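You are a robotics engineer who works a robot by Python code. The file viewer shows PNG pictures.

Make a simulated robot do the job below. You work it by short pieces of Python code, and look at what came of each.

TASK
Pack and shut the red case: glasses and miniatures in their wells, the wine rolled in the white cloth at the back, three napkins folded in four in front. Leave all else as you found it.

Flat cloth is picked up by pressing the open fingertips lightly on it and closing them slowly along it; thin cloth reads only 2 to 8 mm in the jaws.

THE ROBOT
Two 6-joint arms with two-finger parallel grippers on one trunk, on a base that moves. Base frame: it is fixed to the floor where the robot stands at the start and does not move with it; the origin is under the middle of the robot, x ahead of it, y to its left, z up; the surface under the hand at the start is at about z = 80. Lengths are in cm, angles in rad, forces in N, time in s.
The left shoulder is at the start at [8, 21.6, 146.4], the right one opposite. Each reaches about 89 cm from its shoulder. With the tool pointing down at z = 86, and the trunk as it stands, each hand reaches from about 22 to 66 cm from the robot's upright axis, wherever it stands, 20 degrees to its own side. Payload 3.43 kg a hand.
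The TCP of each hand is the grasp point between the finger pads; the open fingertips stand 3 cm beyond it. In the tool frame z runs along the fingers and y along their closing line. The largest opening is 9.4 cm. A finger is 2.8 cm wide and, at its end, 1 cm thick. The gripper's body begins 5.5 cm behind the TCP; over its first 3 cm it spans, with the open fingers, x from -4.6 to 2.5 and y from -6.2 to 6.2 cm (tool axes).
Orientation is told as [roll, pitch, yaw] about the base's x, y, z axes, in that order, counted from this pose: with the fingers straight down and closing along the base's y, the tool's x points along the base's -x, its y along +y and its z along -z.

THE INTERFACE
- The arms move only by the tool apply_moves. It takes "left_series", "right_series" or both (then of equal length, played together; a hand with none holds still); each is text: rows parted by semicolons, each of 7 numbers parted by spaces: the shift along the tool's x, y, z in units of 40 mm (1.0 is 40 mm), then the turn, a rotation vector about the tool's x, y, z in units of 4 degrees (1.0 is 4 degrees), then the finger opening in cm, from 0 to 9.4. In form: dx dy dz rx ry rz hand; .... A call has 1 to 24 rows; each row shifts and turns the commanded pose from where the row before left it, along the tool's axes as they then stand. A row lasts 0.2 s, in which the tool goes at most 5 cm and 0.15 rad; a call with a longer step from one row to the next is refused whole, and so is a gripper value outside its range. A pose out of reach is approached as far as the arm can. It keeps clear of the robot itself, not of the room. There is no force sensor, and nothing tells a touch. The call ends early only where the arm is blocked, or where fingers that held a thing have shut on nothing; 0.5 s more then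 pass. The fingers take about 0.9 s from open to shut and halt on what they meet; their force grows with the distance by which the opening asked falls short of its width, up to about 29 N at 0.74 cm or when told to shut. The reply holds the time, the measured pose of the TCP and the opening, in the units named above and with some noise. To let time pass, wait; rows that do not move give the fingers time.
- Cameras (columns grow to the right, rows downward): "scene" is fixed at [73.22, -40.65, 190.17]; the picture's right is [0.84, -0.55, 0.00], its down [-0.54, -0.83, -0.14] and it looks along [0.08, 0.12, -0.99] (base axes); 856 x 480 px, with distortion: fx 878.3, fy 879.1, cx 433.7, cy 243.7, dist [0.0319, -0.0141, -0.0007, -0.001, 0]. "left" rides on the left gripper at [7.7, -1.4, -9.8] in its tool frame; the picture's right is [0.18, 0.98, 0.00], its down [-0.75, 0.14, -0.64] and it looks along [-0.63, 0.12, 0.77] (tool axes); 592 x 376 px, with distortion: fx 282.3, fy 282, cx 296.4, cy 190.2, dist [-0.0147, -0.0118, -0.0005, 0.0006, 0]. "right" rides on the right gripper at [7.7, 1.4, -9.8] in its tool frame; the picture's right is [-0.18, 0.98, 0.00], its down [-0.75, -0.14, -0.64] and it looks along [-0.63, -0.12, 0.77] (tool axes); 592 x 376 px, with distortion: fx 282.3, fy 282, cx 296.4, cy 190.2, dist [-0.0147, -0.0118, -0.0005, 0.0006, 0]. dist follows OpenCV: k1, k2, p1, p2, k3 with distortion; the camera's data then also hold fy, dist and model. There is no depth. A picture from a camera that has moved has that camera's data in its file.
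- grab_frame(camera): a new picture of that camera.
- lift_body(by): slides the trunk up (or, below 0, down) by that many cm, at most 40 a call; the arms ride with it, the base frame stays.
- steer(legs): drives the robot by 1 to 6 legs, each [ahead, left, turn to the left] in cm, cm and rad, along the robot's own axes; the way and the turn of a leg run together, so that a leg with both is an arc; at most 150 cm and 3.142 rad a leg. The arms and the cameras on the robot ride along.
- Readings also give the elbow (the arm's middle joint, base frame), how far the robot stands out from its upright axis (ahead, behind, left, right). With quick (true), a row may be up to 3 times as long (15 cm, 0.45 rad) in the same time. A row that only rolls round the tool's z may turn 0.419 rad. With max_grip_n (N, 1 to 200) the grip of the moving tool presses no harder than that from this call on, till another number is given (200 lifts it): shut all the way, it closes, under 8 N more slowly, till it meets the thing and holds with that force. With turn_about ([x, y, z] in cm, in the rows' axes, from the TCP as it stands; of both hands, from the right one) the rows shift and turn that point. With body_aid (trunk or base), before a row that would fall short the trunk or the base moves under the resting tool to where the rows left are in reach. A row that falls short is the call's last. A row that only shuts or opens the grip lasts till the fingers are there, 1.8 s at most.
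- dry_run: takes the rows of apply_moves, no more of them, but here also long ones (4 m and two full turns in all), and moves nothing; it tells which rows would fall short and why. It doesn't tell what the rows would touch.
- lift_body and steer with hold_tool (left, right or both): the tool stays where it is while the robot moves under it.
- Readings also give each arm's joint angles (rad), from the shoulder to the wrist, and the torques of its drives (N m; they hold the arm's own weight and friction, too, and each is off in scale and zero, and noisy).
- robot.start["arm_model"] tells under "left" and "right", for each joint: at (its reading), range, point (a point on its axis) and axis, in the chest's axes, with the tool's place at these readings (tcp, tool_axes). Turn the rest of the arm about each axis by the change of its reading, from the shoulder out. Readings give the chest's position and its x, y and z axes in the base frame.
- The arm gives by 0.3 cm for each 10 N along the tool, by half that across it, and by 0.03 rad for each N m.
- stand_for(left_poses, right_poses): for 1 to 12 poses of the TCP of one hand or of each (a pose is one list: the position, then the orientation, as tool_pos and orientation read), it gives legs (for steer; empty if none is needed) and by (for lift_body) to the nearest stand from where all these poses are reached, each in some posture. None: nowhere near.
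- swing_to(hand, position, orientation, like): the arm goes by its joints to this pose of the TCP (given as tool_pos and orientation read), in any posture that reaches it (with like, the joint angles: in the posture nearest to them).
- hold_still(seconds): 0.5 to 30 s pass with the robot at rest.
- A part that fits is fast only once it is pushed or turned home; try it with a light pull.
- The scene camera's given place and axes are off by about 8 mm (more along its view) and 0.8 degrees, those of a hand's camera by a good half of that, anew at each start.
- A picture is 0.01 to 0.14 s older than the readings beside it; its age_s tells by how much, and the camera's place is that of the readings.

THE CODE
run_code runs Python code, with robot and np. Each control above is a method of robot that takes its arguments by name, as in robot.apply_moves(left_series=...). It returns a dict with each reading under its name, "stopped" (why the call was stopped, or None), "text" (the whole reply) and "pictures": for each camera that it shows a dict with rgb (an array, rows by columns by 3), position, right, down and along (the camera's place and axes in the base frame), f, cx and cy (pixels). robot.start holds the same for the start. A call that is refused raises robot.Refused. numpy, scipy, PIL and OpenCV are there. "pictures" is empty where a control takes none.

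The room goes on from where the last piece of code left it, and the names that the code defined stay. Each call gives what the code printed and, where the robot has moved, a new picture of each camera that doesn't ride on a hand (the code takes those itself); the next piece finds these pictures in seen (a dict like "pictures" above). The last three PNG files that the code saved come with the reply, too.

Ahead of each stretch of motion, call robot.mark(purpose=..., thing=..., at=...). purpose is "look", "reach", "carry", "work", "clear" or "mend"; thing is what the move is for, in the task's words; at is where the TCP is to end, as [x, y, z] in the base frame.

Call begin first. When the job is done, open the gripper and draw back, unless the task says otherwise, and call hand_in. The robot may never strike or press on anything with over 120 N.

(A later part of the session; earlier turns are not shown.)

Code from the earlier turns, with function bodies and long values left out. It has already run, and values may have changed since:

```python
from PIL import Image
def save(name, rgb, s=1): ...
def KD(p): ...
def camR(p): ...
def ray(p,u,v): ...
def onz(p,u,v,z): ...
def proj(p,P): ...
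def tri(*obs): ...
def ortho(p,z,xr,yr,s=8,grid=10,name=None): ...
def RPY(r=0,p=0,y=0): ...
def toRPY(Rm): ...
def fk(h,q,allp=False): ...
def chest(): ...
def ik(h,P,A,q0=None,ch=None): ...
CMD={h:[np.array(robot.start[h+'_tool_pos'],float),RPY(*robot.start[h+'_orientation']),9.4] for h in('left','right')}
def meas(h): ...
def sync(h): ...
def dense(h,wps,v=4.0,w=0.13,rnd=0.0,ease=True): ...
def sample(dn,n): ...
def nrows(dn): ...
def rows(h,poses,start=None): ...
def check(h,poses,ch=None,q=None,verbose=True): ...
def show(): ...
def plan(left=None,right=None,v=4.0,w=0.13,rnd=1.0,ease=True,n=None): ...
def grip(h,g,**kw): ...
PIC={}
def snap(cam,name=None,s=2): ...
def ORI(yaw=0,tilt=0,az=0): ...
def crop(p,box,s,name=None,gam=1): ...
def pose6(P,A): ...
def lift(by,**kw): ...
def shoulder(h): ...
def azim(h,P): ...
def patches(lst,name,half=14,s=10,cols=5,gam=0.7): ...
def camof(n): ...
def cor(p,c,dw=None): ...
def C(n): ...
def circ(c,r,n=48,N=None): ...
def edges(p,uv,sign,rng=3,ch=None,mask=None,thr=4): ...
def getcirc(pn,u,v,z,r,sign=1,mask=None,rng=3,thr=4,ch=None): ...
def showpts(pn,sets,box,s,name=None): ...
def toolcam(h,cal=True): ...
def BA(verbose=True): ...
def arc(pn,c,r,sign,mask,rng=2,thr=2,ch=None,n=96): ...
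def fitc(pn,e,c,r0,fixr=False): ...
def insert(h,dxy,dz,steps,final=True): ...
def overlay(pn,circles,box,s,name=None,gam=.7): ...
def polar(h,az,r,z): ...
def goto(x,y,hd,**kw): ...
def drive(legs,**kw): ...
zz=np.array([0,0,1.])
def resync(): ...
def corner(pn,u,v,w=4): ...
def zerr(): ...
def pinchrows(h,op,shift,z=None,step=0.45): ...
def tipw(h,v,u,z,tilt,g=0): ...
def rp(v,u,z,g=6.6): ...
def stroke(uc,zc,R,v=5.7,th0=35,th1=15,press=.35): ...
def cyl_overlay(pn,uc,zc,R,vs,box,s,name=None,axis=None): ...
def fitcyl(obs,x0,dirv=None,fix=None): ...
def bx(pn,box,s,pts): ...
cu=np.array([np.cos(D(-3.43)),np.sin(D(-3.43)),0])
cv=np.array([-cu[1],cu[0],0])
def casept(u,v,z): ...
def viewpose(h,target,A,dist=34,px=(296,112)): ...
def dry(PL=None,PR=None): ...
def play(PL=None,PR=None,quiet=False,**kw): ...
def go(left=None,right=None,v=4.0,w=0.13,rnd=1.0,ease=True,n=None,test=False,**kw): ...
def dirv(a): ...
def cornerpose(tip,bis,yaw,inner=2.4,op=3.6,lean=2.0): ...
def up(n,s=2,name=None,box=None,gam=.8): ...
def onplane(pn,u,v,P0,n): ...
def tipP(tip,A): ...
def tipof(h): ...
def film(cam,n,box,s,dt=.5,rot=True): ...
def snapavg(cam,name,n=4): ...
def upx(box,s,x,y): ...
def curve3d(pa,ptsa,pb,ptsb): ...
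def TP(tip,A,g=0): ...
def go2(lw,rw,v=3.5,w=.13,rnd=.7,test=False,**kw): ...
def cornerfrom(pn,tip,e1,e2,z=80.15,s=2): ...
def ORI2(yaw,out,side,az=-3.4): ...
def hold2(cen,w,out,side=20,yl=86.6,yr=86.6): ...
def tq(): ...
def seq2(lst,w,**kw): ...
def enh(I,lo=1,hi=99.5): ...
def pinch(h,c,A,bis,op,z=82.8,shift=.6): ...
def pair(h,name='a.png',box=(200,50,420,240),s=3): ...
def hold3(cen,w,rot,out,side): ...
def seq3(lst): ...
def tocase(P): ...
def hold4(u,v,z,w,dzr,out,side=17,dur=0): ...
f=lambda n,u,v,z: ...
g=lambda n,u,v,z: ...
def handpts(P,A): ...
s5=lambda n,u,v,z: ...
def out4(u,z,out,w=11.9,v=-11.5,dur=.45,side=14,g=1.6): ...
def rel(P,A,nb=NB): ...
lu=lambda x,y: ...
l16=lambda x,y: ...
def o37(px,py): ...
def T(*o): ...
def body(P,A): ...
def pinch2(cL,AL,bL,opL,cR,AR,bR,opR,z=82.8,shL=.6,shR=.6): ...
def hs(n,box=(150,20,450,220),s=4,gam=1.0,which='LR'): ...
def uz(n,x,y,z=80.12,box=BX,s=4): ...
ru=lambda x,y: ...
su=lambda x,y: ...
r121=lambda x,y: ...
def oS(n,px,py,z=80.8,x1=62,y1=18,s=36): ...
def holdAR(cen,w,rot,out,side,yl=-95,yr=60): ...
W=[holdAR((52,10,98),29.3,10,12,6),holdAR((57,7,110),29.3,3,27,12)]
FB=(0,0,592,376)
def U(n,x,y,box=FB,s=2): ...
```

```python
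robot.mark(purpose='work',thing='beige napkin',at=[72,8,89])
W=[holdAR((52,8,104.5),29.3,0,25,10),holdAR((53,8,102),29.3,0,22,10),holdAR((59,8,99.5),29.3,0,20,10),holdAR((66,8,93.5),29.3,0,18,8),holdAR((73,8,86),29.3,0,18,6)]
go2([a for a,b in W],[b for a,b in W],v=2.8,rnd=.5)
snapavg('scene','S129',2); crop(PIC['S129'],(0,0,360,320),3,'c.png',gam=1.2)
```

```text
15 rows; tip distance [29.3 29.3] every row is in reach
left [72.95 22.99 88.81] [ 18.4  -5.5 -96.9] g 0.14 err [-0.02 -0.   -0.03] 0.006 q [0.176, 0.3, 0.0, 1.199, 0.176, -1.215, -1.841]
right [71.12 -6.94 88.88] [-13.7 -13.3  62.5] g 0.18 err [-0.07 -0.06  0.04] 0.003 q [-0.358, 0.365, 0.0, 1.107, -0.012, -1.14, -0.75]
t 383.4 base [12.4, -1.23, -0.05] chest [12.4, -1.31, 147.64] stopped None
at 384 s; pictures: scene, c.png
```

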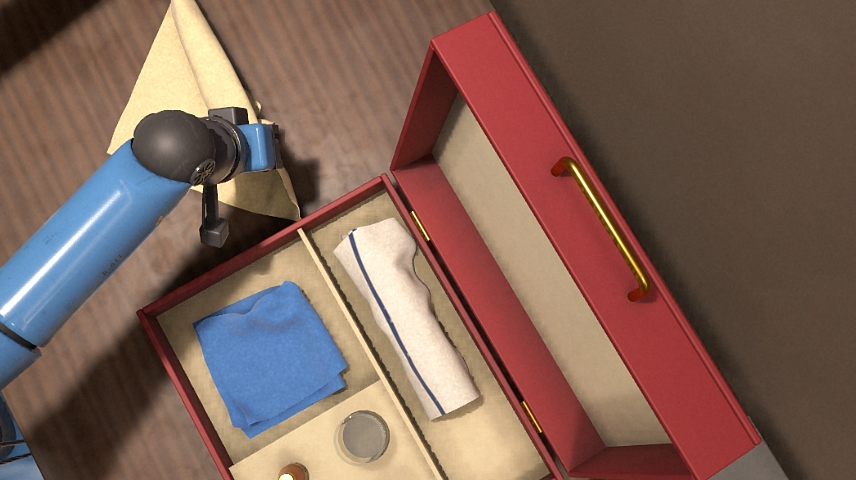

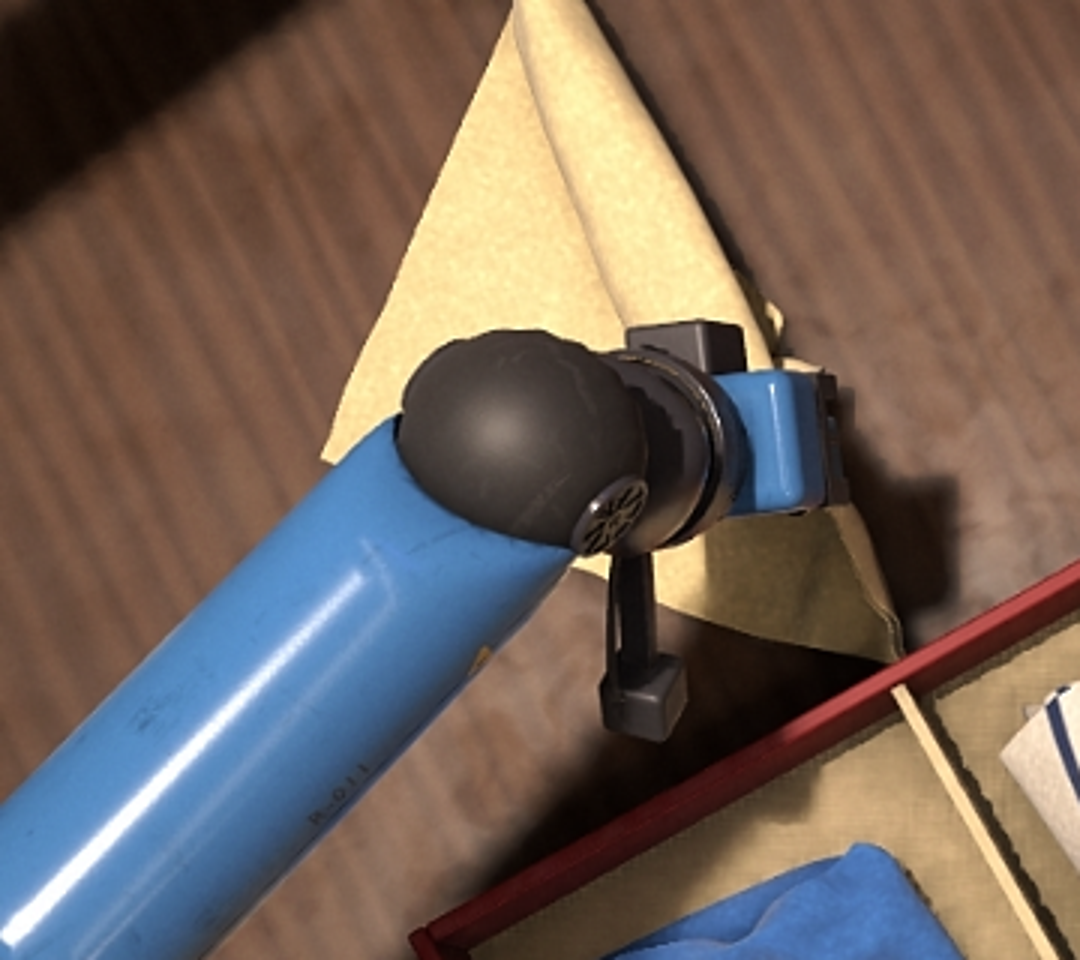

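```python
Bt=onz(C('S129'),321/3-.3,459/3-.3,80.15); print(Bt)
P,A,_=CMD['right']
robot.mark(purpose='clear',thing='beige napkin',at=list(P+zz*5))
play(None,[(P,A,3.0)],quiet=True)
robot.mark(purpose='reach',thing='beige napkin',at=[Bt[0]+.8,Bt[1],88])
go(right=[(P+zz*4-dirv(0)*1,A,3.6),(np.array([62,0,93.]),ORI2(75,8,3),4.2),(np.array([Bt[0]+.8,Bt[1]-.5,88.]),ORI(85),4.2)],v=3.5)
snapavg('scene','S130',2); crop(PIC['S130'],(0,0,360,320),3,'c.png',gam=1.2); hs(130,which='R',gam=1.3)
```

```text
[54.84156235  6.32062275 80.15      ]
left [72.92 23.01 88.82] [ 18.4  -5.5 -96.9] g 0.14 err [-0.05  0.02 -0.02] 0.006 q [0.176, 0.3, 0.0, 1.203, 0.176, -1.215, -1.84]
right [55.63  5.81 87.95] [-0.1  0.3 84.9] g 4.2 err [-0.01 -0.01 -0.05] 0.006 q [-0.726, 0.328, 0.0, 1.169, -0.005, -1.499, -0.805]
t 386.8 base [12.4, -1.23, -0.05] chest [12.4, -1.29, 147.64] stopped None
at 387 s; pictures: scene, c.png, b.png
```

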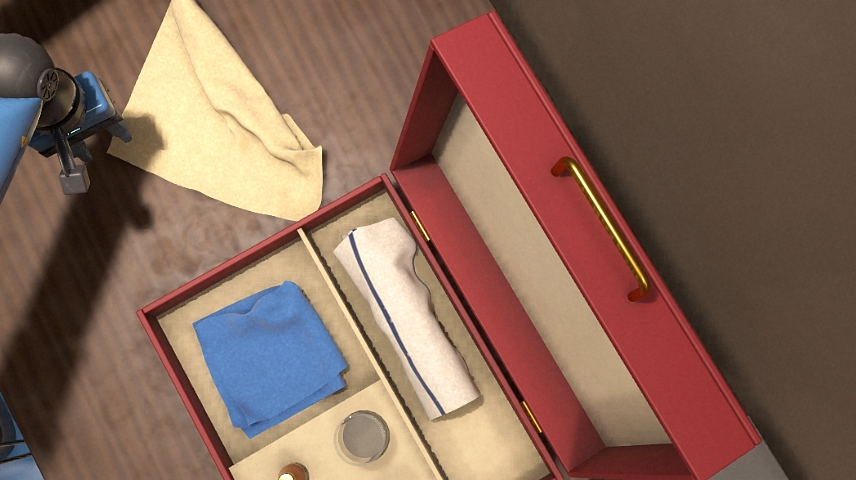

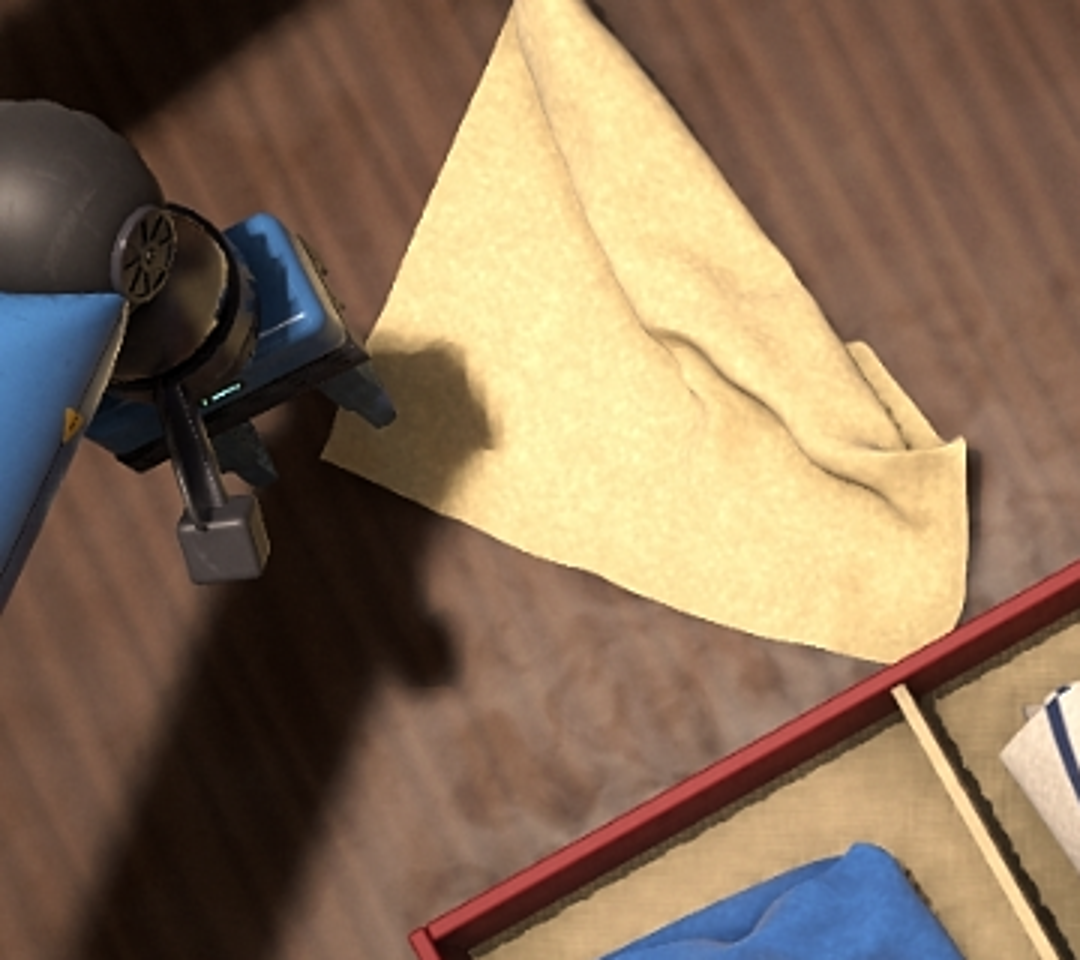

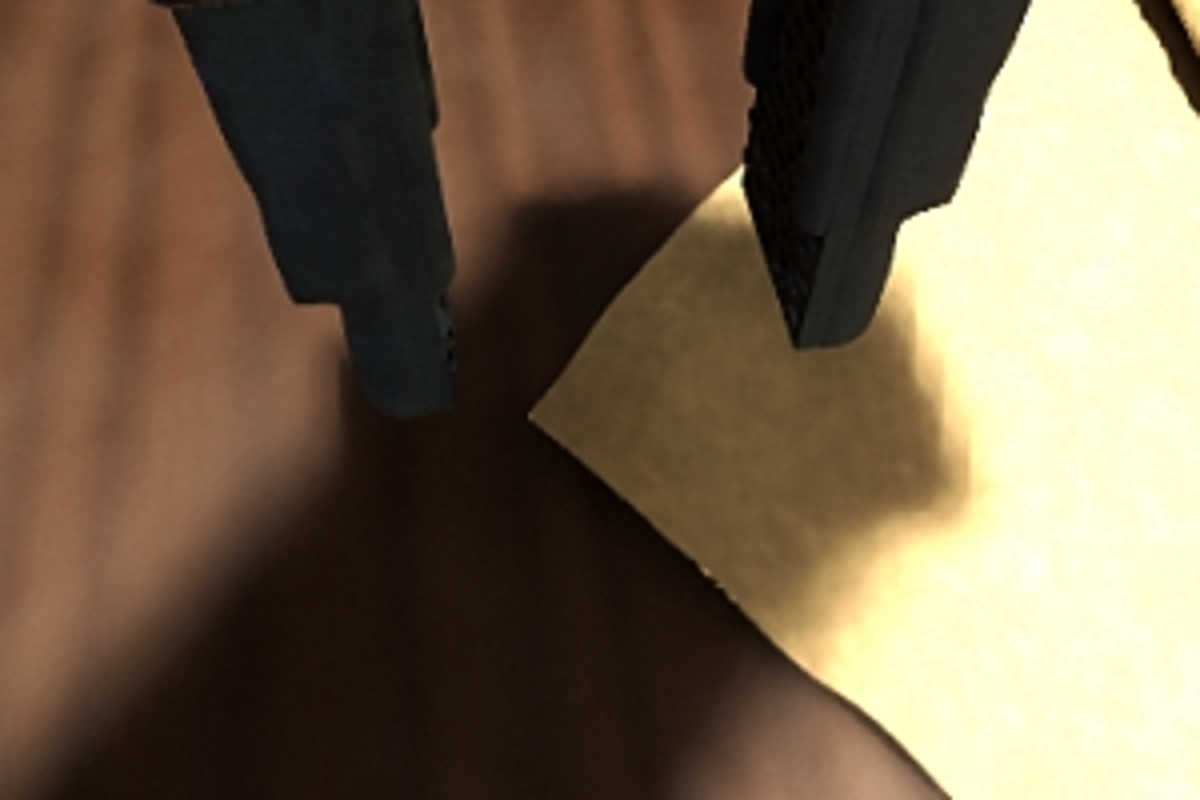

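```python
t=uz('R130',529,416); e1=uz('R130',700,205); e2=uz('R130',790,655); az2=lambda d:float(np.rad2deg(np.arctan2(d[1],d[0]))); print(t,az2(e1-t),az2(e2-t))
bR=(az2(e1-t)+az2(e2-t))/2
cR,AR=cornerpose(t,bR,bR+90,2.8,4.2,lean=2.0)
robot.mark(purpose='reach',thing='beige napkin',at=list(cR+zz*82.7))
go(right=[(cR+zz*85,AR,4.2),(cR+zz*83.7,AR,4.2)],v=2,rnd=.3,quiet=True)
go(right=[(cR+zz*82.75,AR,4.2)],v=.5,rnd=0,quiet=True); print(zerr())
play(None,pinchrows('right',4.2,dirv(bR)*1.0,82.68),quiet=True); print(meas('right')[2])
hs(131,gam=1.1)
```

```text
[54.43016121  6.4881587  80.12      ] 39.062520874682946 -58.622966432810976
([0.06, 0.34], [16.12, 14.05])
0.18
at 391 s; pictures: scene, a.png, b.png
```

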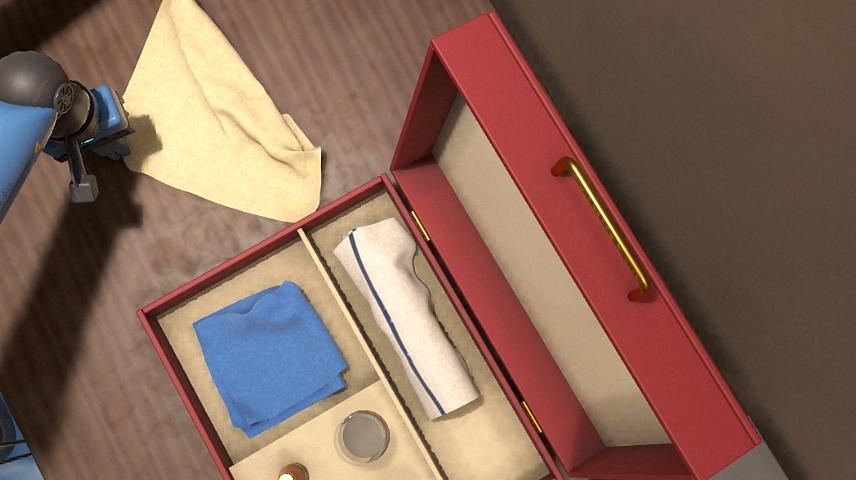

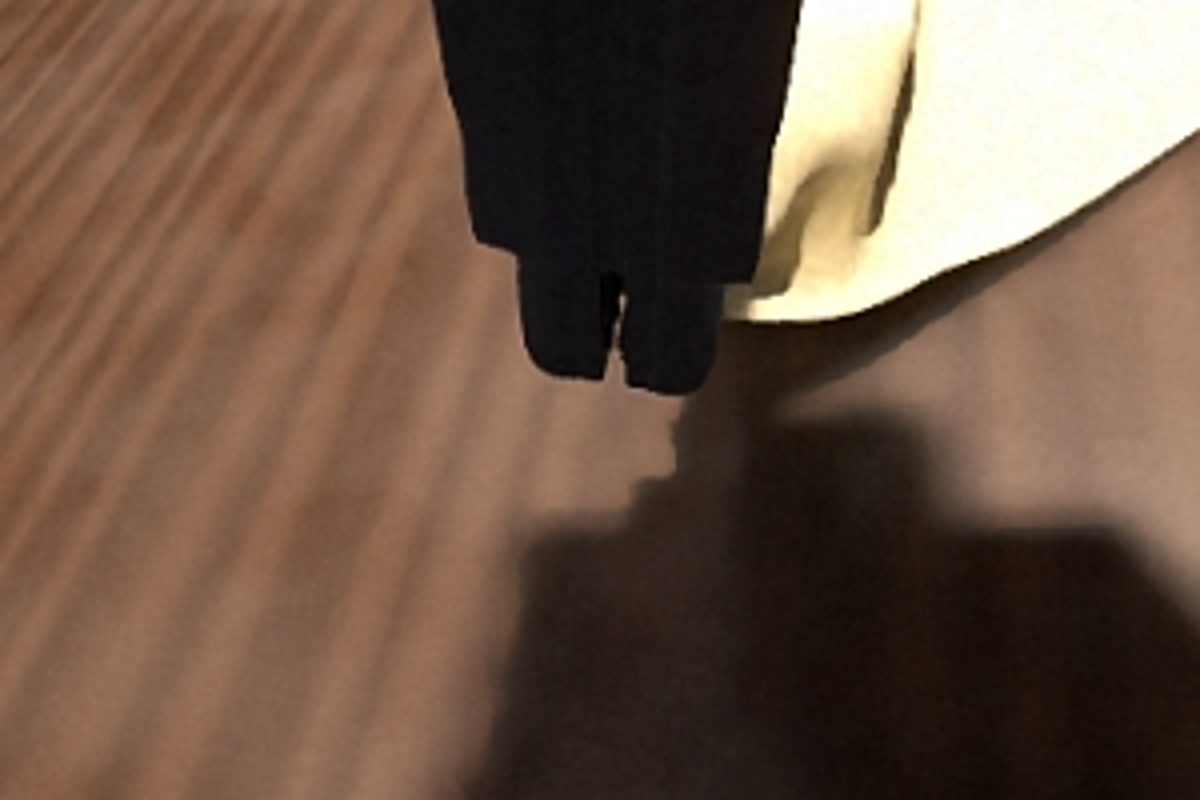

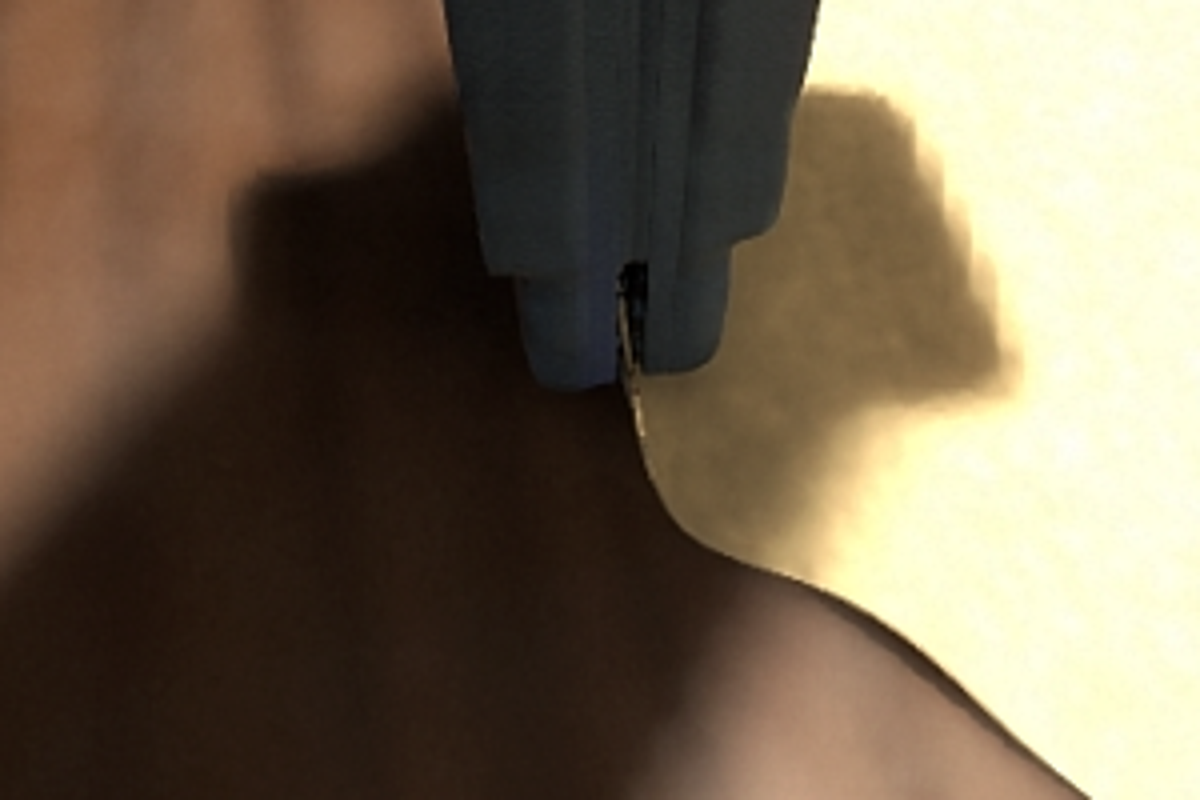

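```python
robot.mark(purpose='work',thing='beige napkin',at=[56,5,113])
print(meas('left')[2],np.linalg.norm(tipof('left')-tipof('right')))
a,b=hold2((57,4,111),25.6,25,16)
Lw=[TP(np.array([71,21.5,90.]),ORI2(-70,16,-6)),TP(np.array([64,19.5,101.]),ORI2(10,20,-10)),a]
Rw=[TP(np.array([56,3.5,86.]),ORI2(83,3,2)),TP(np.array([56,-3.5,100.]),ORI2(86,14,9)),b]
go2(Lw,Rw,v=3.5,w=.145)
snapavg('scene','S132',2); crop(PIC['S132'],(0,0,360,320),3,'c.png',gam=1.2); hs(132,FB,2)
```

```text
0.14 24.8165182966937
23 rows; tip distance [23.5 25.6] every row is in reach
left [ 56.61  17.79 113.59] [-26.   14.7  79.5] g 0.14 err [ 0.01  0.12 -0.02] 0.006 q [0.202, -0.028, 0.0, 2.396, 0.4, -1.967, 1.525]
right [ 54.97  -9.58 113.75] [-26.  -14.4  93.4] g 0.18 err [ 0.   -0.05  0.14] 0.004 q [-0.356, -0.005, 0.0, 2.375, 0.113, -1.866, -1.203]
t 396.5 base [12.4, -1.23, -0.05] chest [12.38, -1.31, 147.64] stopped None
at 398 s; pictures: scene, c.png, a.png, b.png
```

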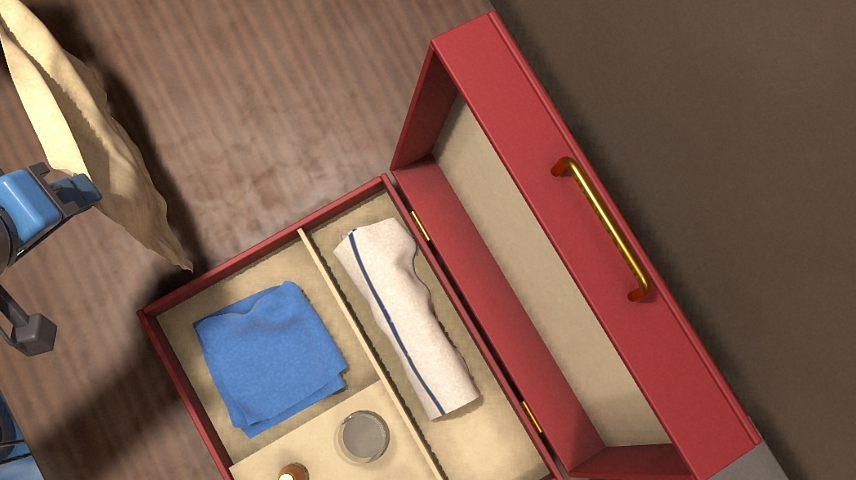

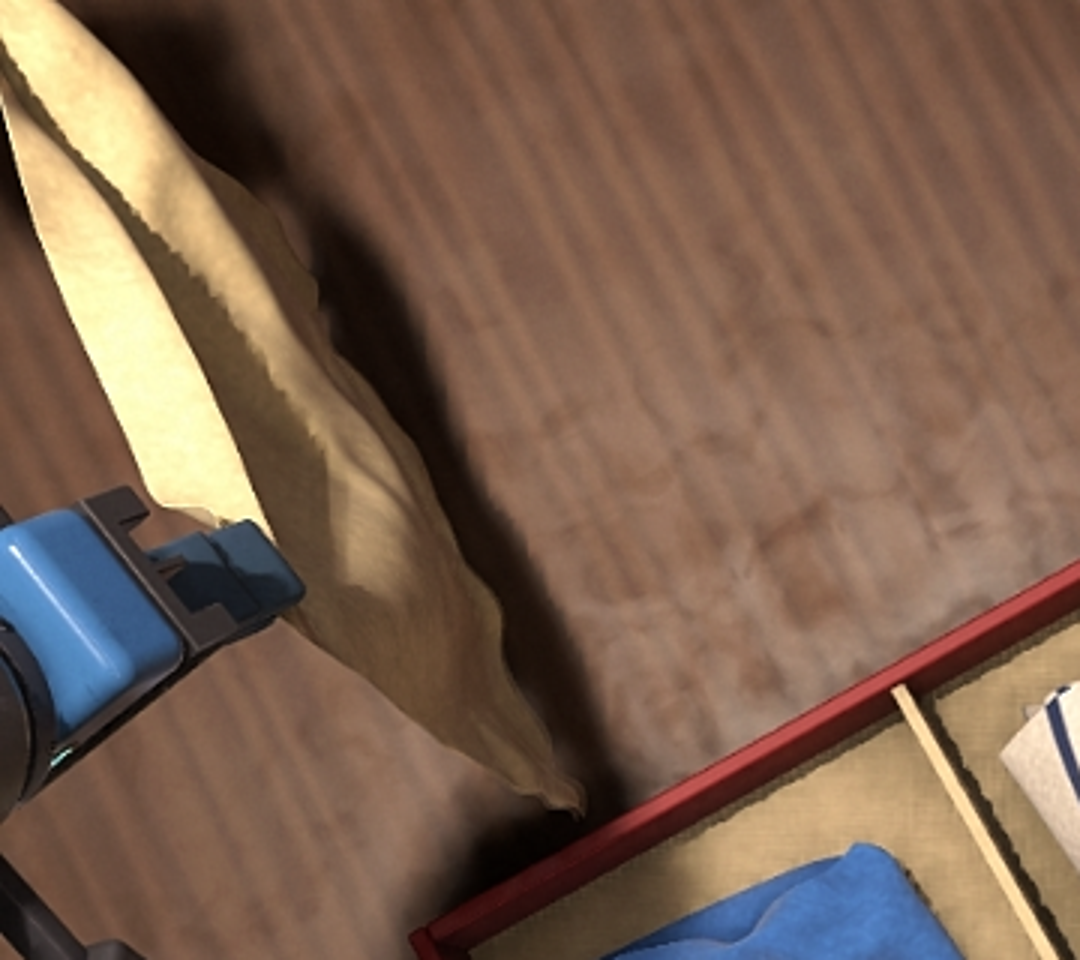

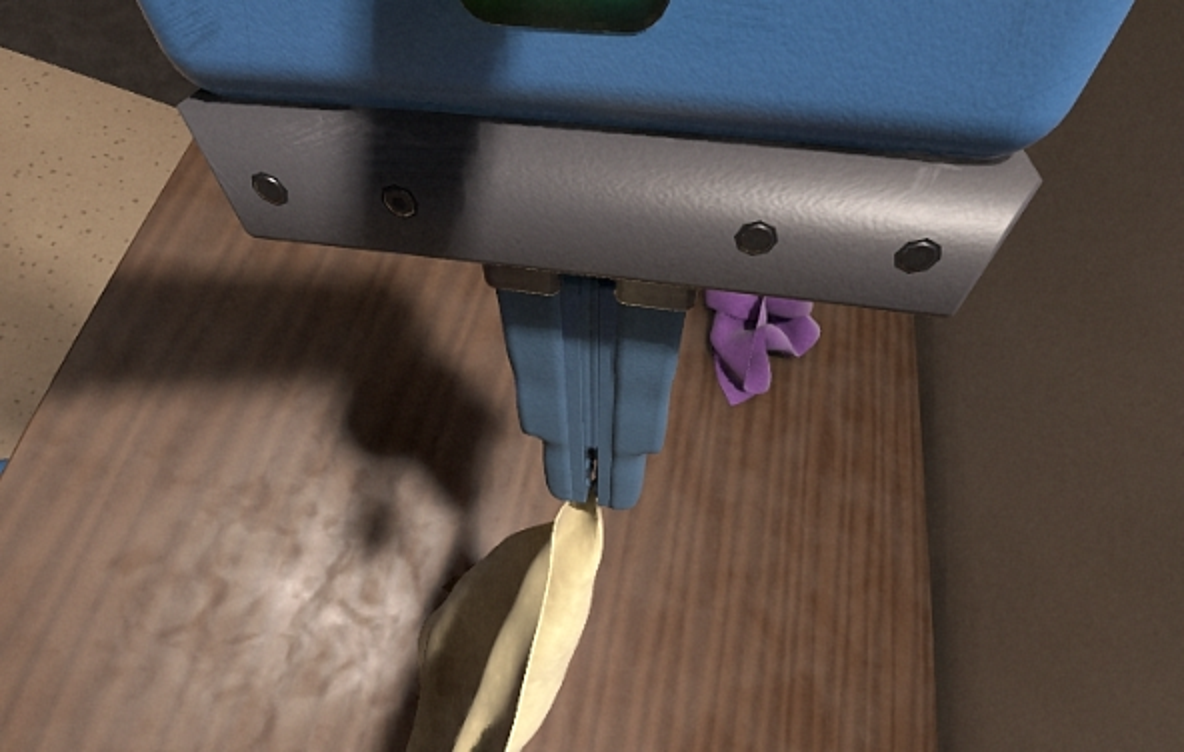

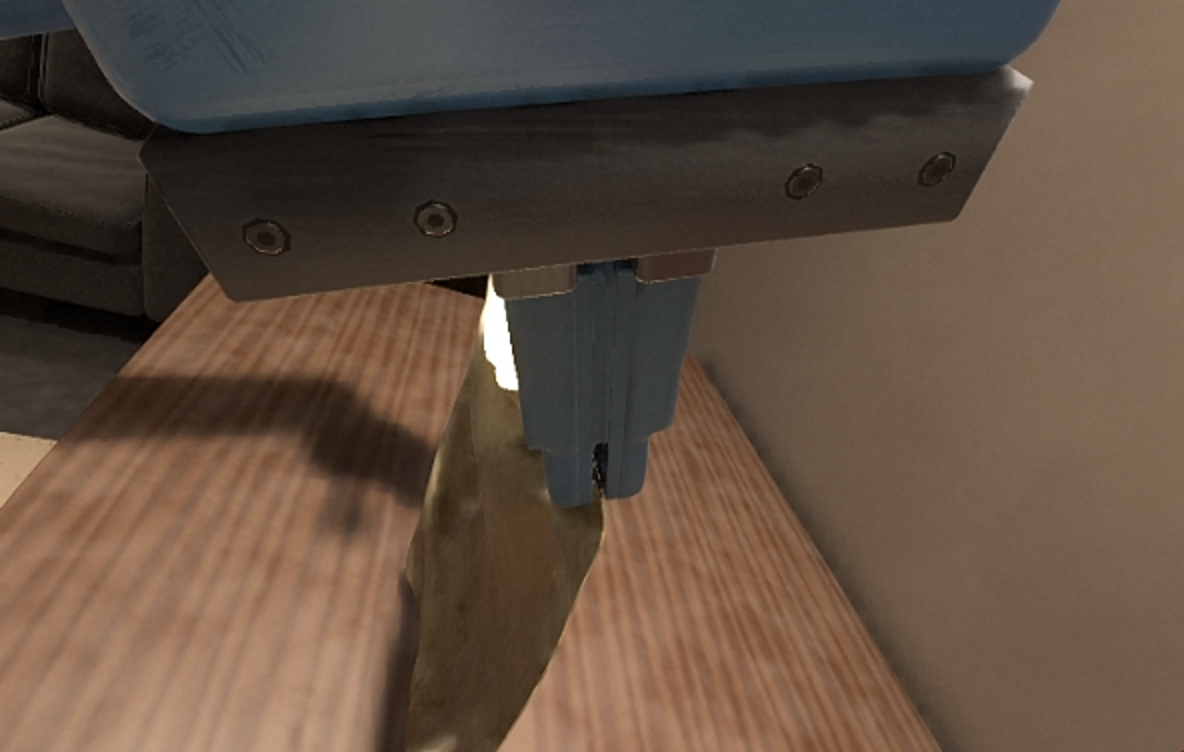

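```python
a,b=hold2((53.5,5.5,111),27.2,25,18)
go2([a],[b],v=1.6)
snapavg('scene','S133',2); crop(PIC['S133'],(0,0,360,320),3,'c.png',gam=1.2); hs(133,FB,2)
```

```text
4 rows; tip distance [25.9 27.2] every row is in reach
left [ 53.21  20.11 113.55] [-26.2  16.5  78.7] g 0.14 err [ 0.05  0.04 -0.04] 0.004 q [0.342, -0.101, 0.0, 2.463, 0.497, -2.007, 1.445]
right [ 51.44  -8.95 113.68] [-26.1 -16.1  94.2] g 0.18 err [ 0.01 -0.02  0.09] 0.005 q [-0.398, -0.096, 0.0, 2.466, 0.126, -1.848, -1.162]
t 398.8 base [12.4, -1.23, -0.05] chest [12.38, -1.32, 147.64] stopped None
at 400 s; pictures: scene, c.png, a.png, b.png
```

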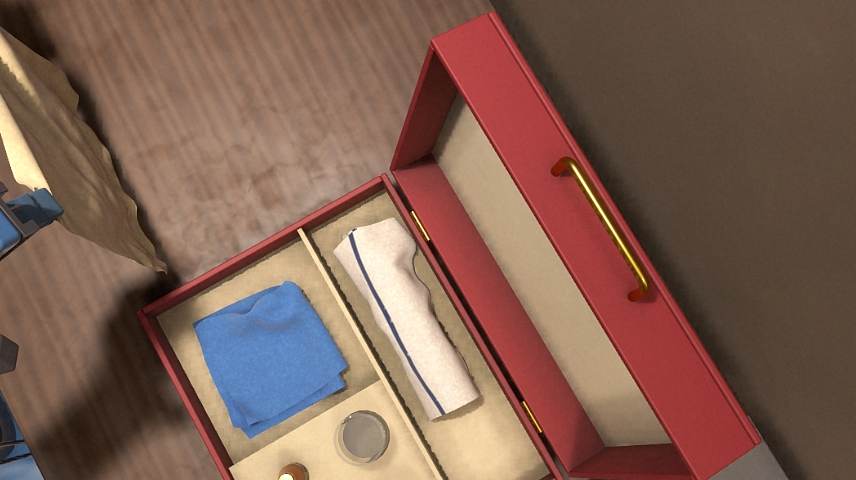

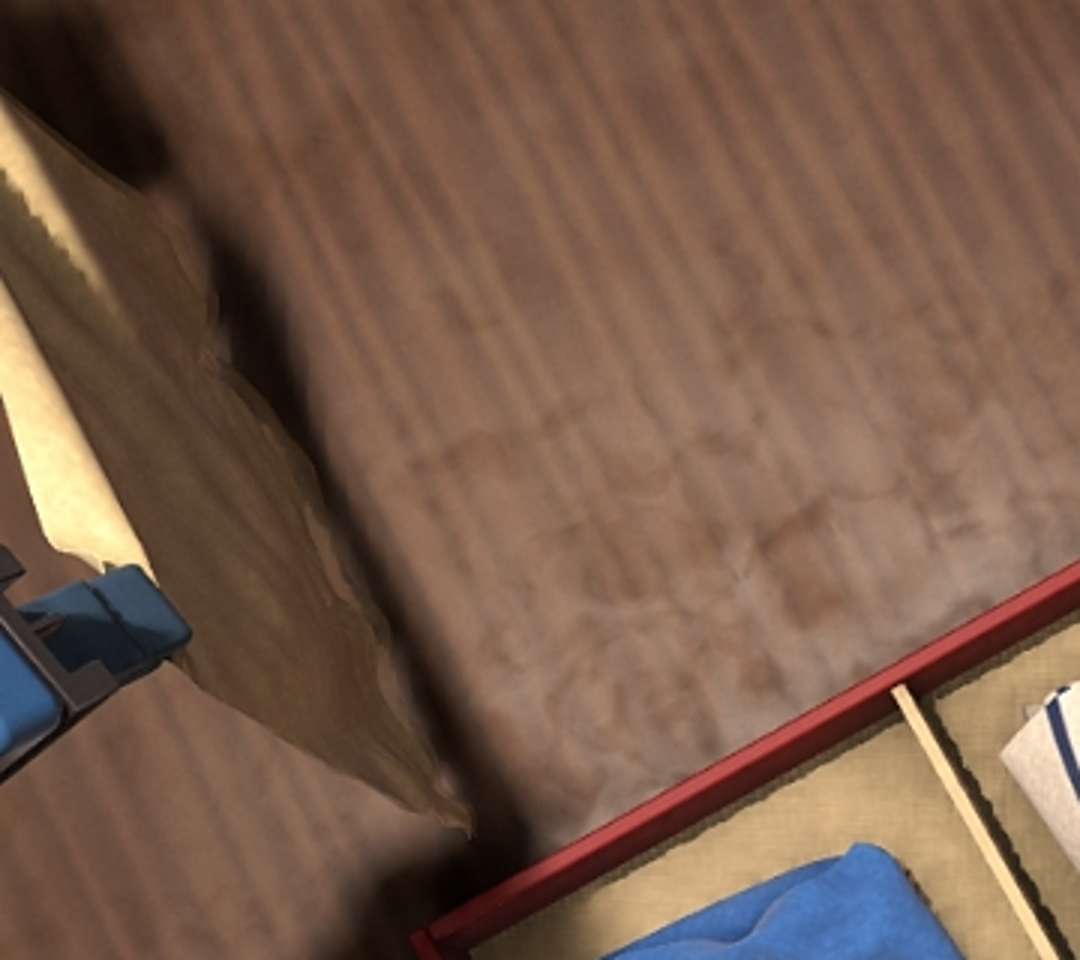

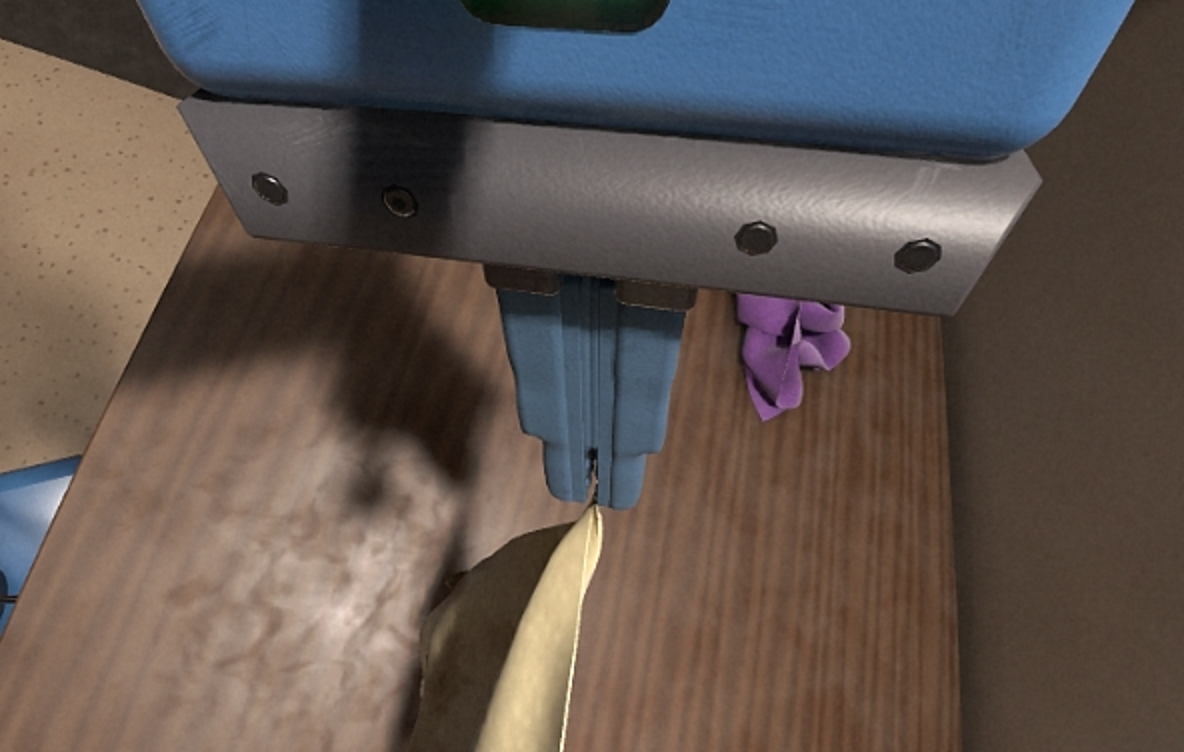

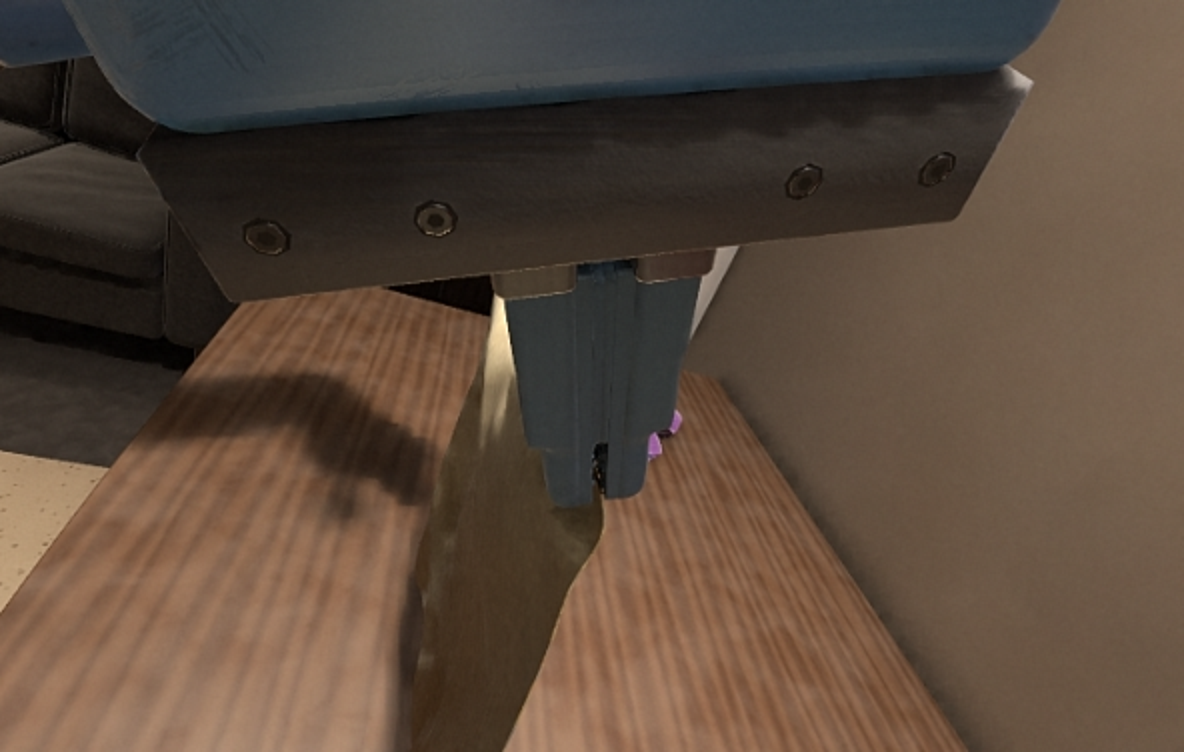

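```python
def hold5(cen,w,out,sl,sr,dzr=0,dur=0,yl=86.6,yr=86.6):
    cen=np.array(cen,float); return TP(cen+cv*w/2,ORI2(yl,out,-sl)),TP(cen-cv*w/2+zz*dzr+cu*dur,ORI2(yr,out,sr))
def seq5(lst):
    r=[hold5(*a) for a in lst]; return [a[0] for a in r],[a[1] for a in r]
L_,R_=seq5([((54,6.5,108.6),27.3,24,18,28,-.5),((57.5,6.5,106.3),27.3,22,18,33,-.7),((63,6.5,101.5),27.3,20,18,34,-.7),((71,6.5,94.3),27.3,16,18,34,-.7)])
go2(L_,R_,v=2.4,rnd=.5)
snapavg('scene','S134',2); crop(PIC['S134'],(0,0,360,320),3,'c.png',gam=1.2); hs(134,FB,2)
```

```text
12 rows; tip distance [27.2 27.3] every row is in reach
left [71.08 21.16 96.86] [-16.8  17.5  81.5] g 0.14 err [-0.01  0.06 -0.18] 0.004 q [0.227, 0.276, 0.0, 1.466, 0.374, -1.548, 1.319]
right [69.37 -8.86 96.08] [-19.2 -32.4  97.2] g 0.18 err [-0.03 -0.1   0.09] 0.002 q [-0.122, 0.258, 0.0, 1.393, 0.569, -1.332, -1.573]
t 405.1 base [12.4, -1.23, -0.05] chest [12.37, -1.32, 147.64] stopped None
at 407 s; pictures: scene, c.png, a.png, b.png
```

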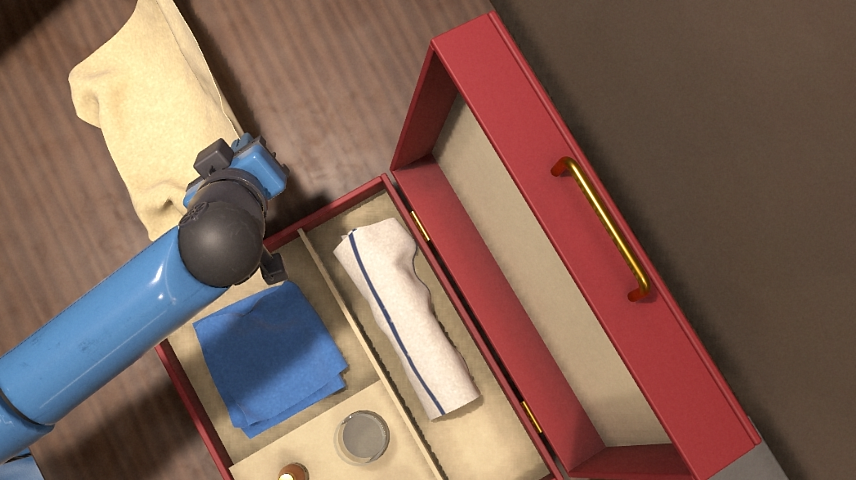

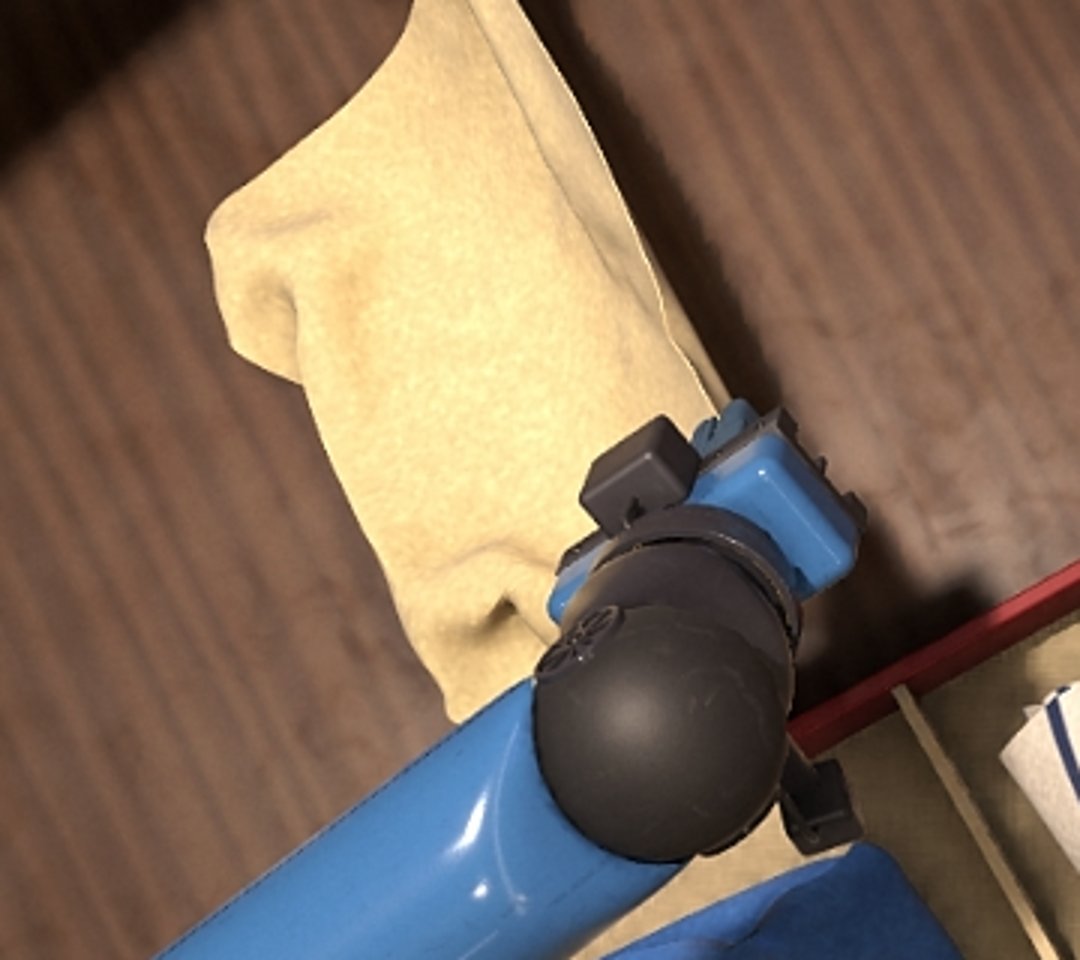

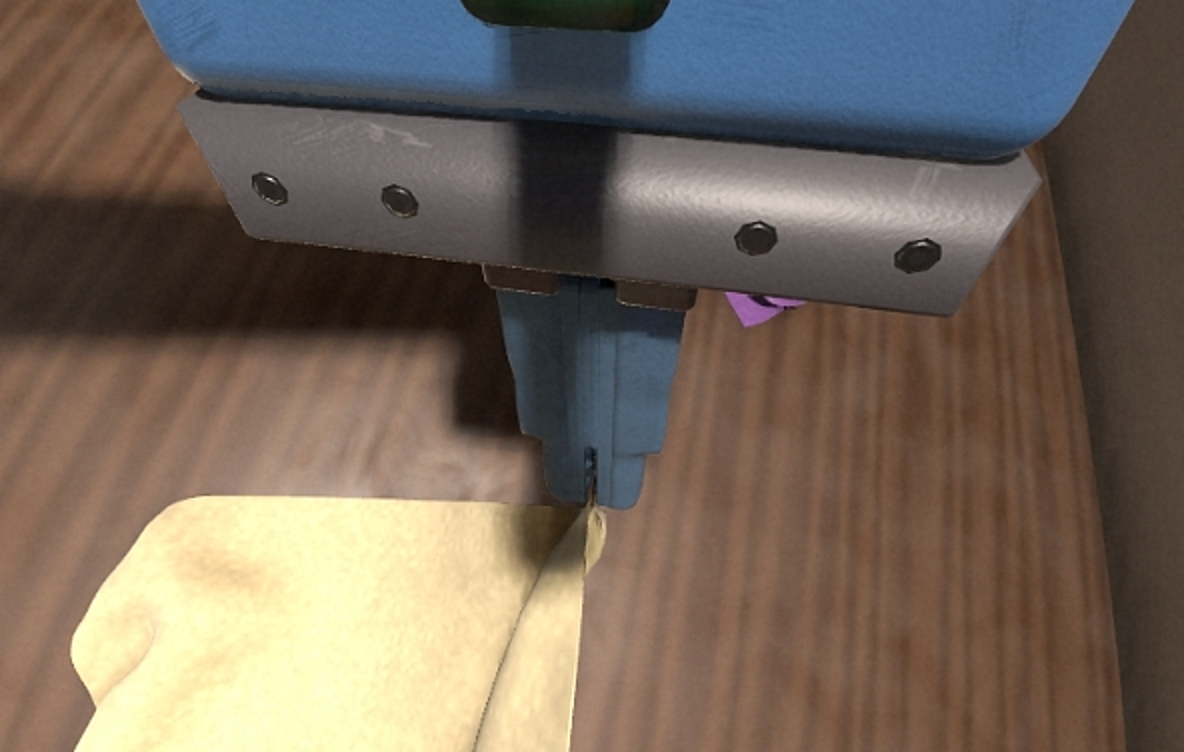

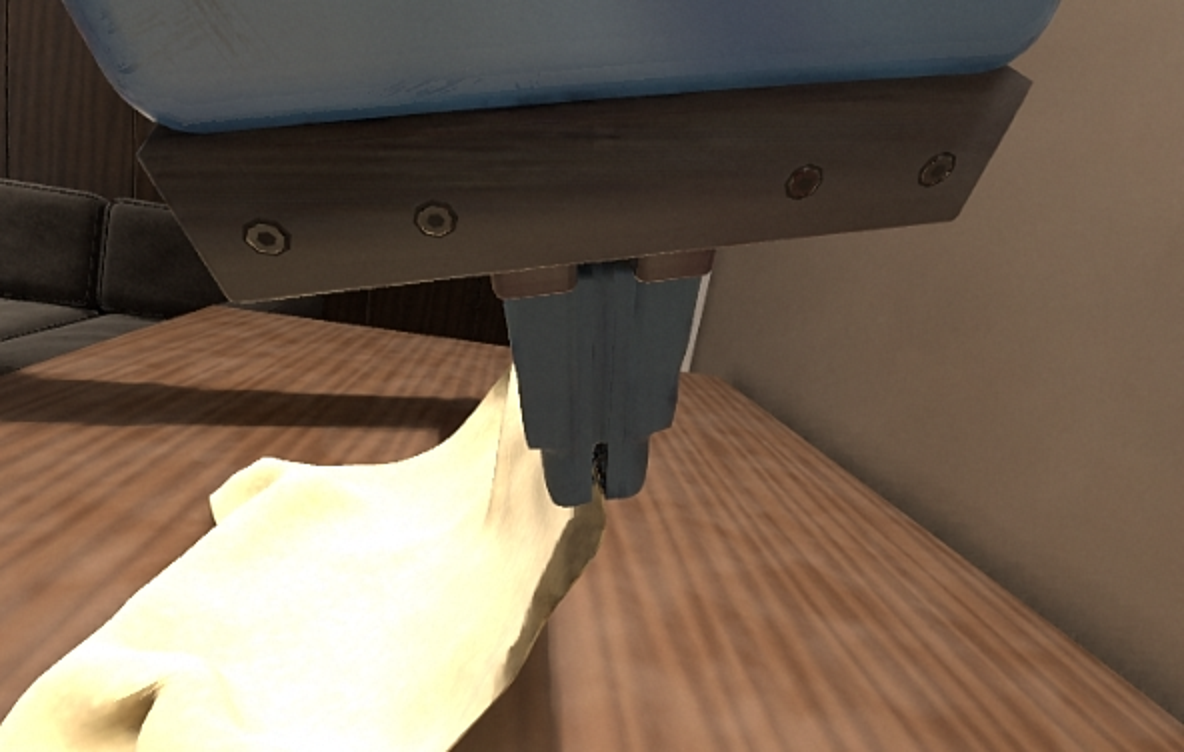

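```python
snapavg('scene','S135',5); snapavg('left','L135',3)
ortho(C('S135'),80.3,(46,74),(-14,26),28,5,'a.png'); 
I=ortho(C('L135'),80.3,(46,74),(0,30),28,5); I=Image.fromarray((255*(np.array(I)/255.)**1.8).astype(np.uint8)); I.save('b.png')
crop(PIC['S133'],(0,20,190,290),4,'c.png',gam=.6)
```

```text
at 411 s; pictures: a.png, b.png, c.png
```

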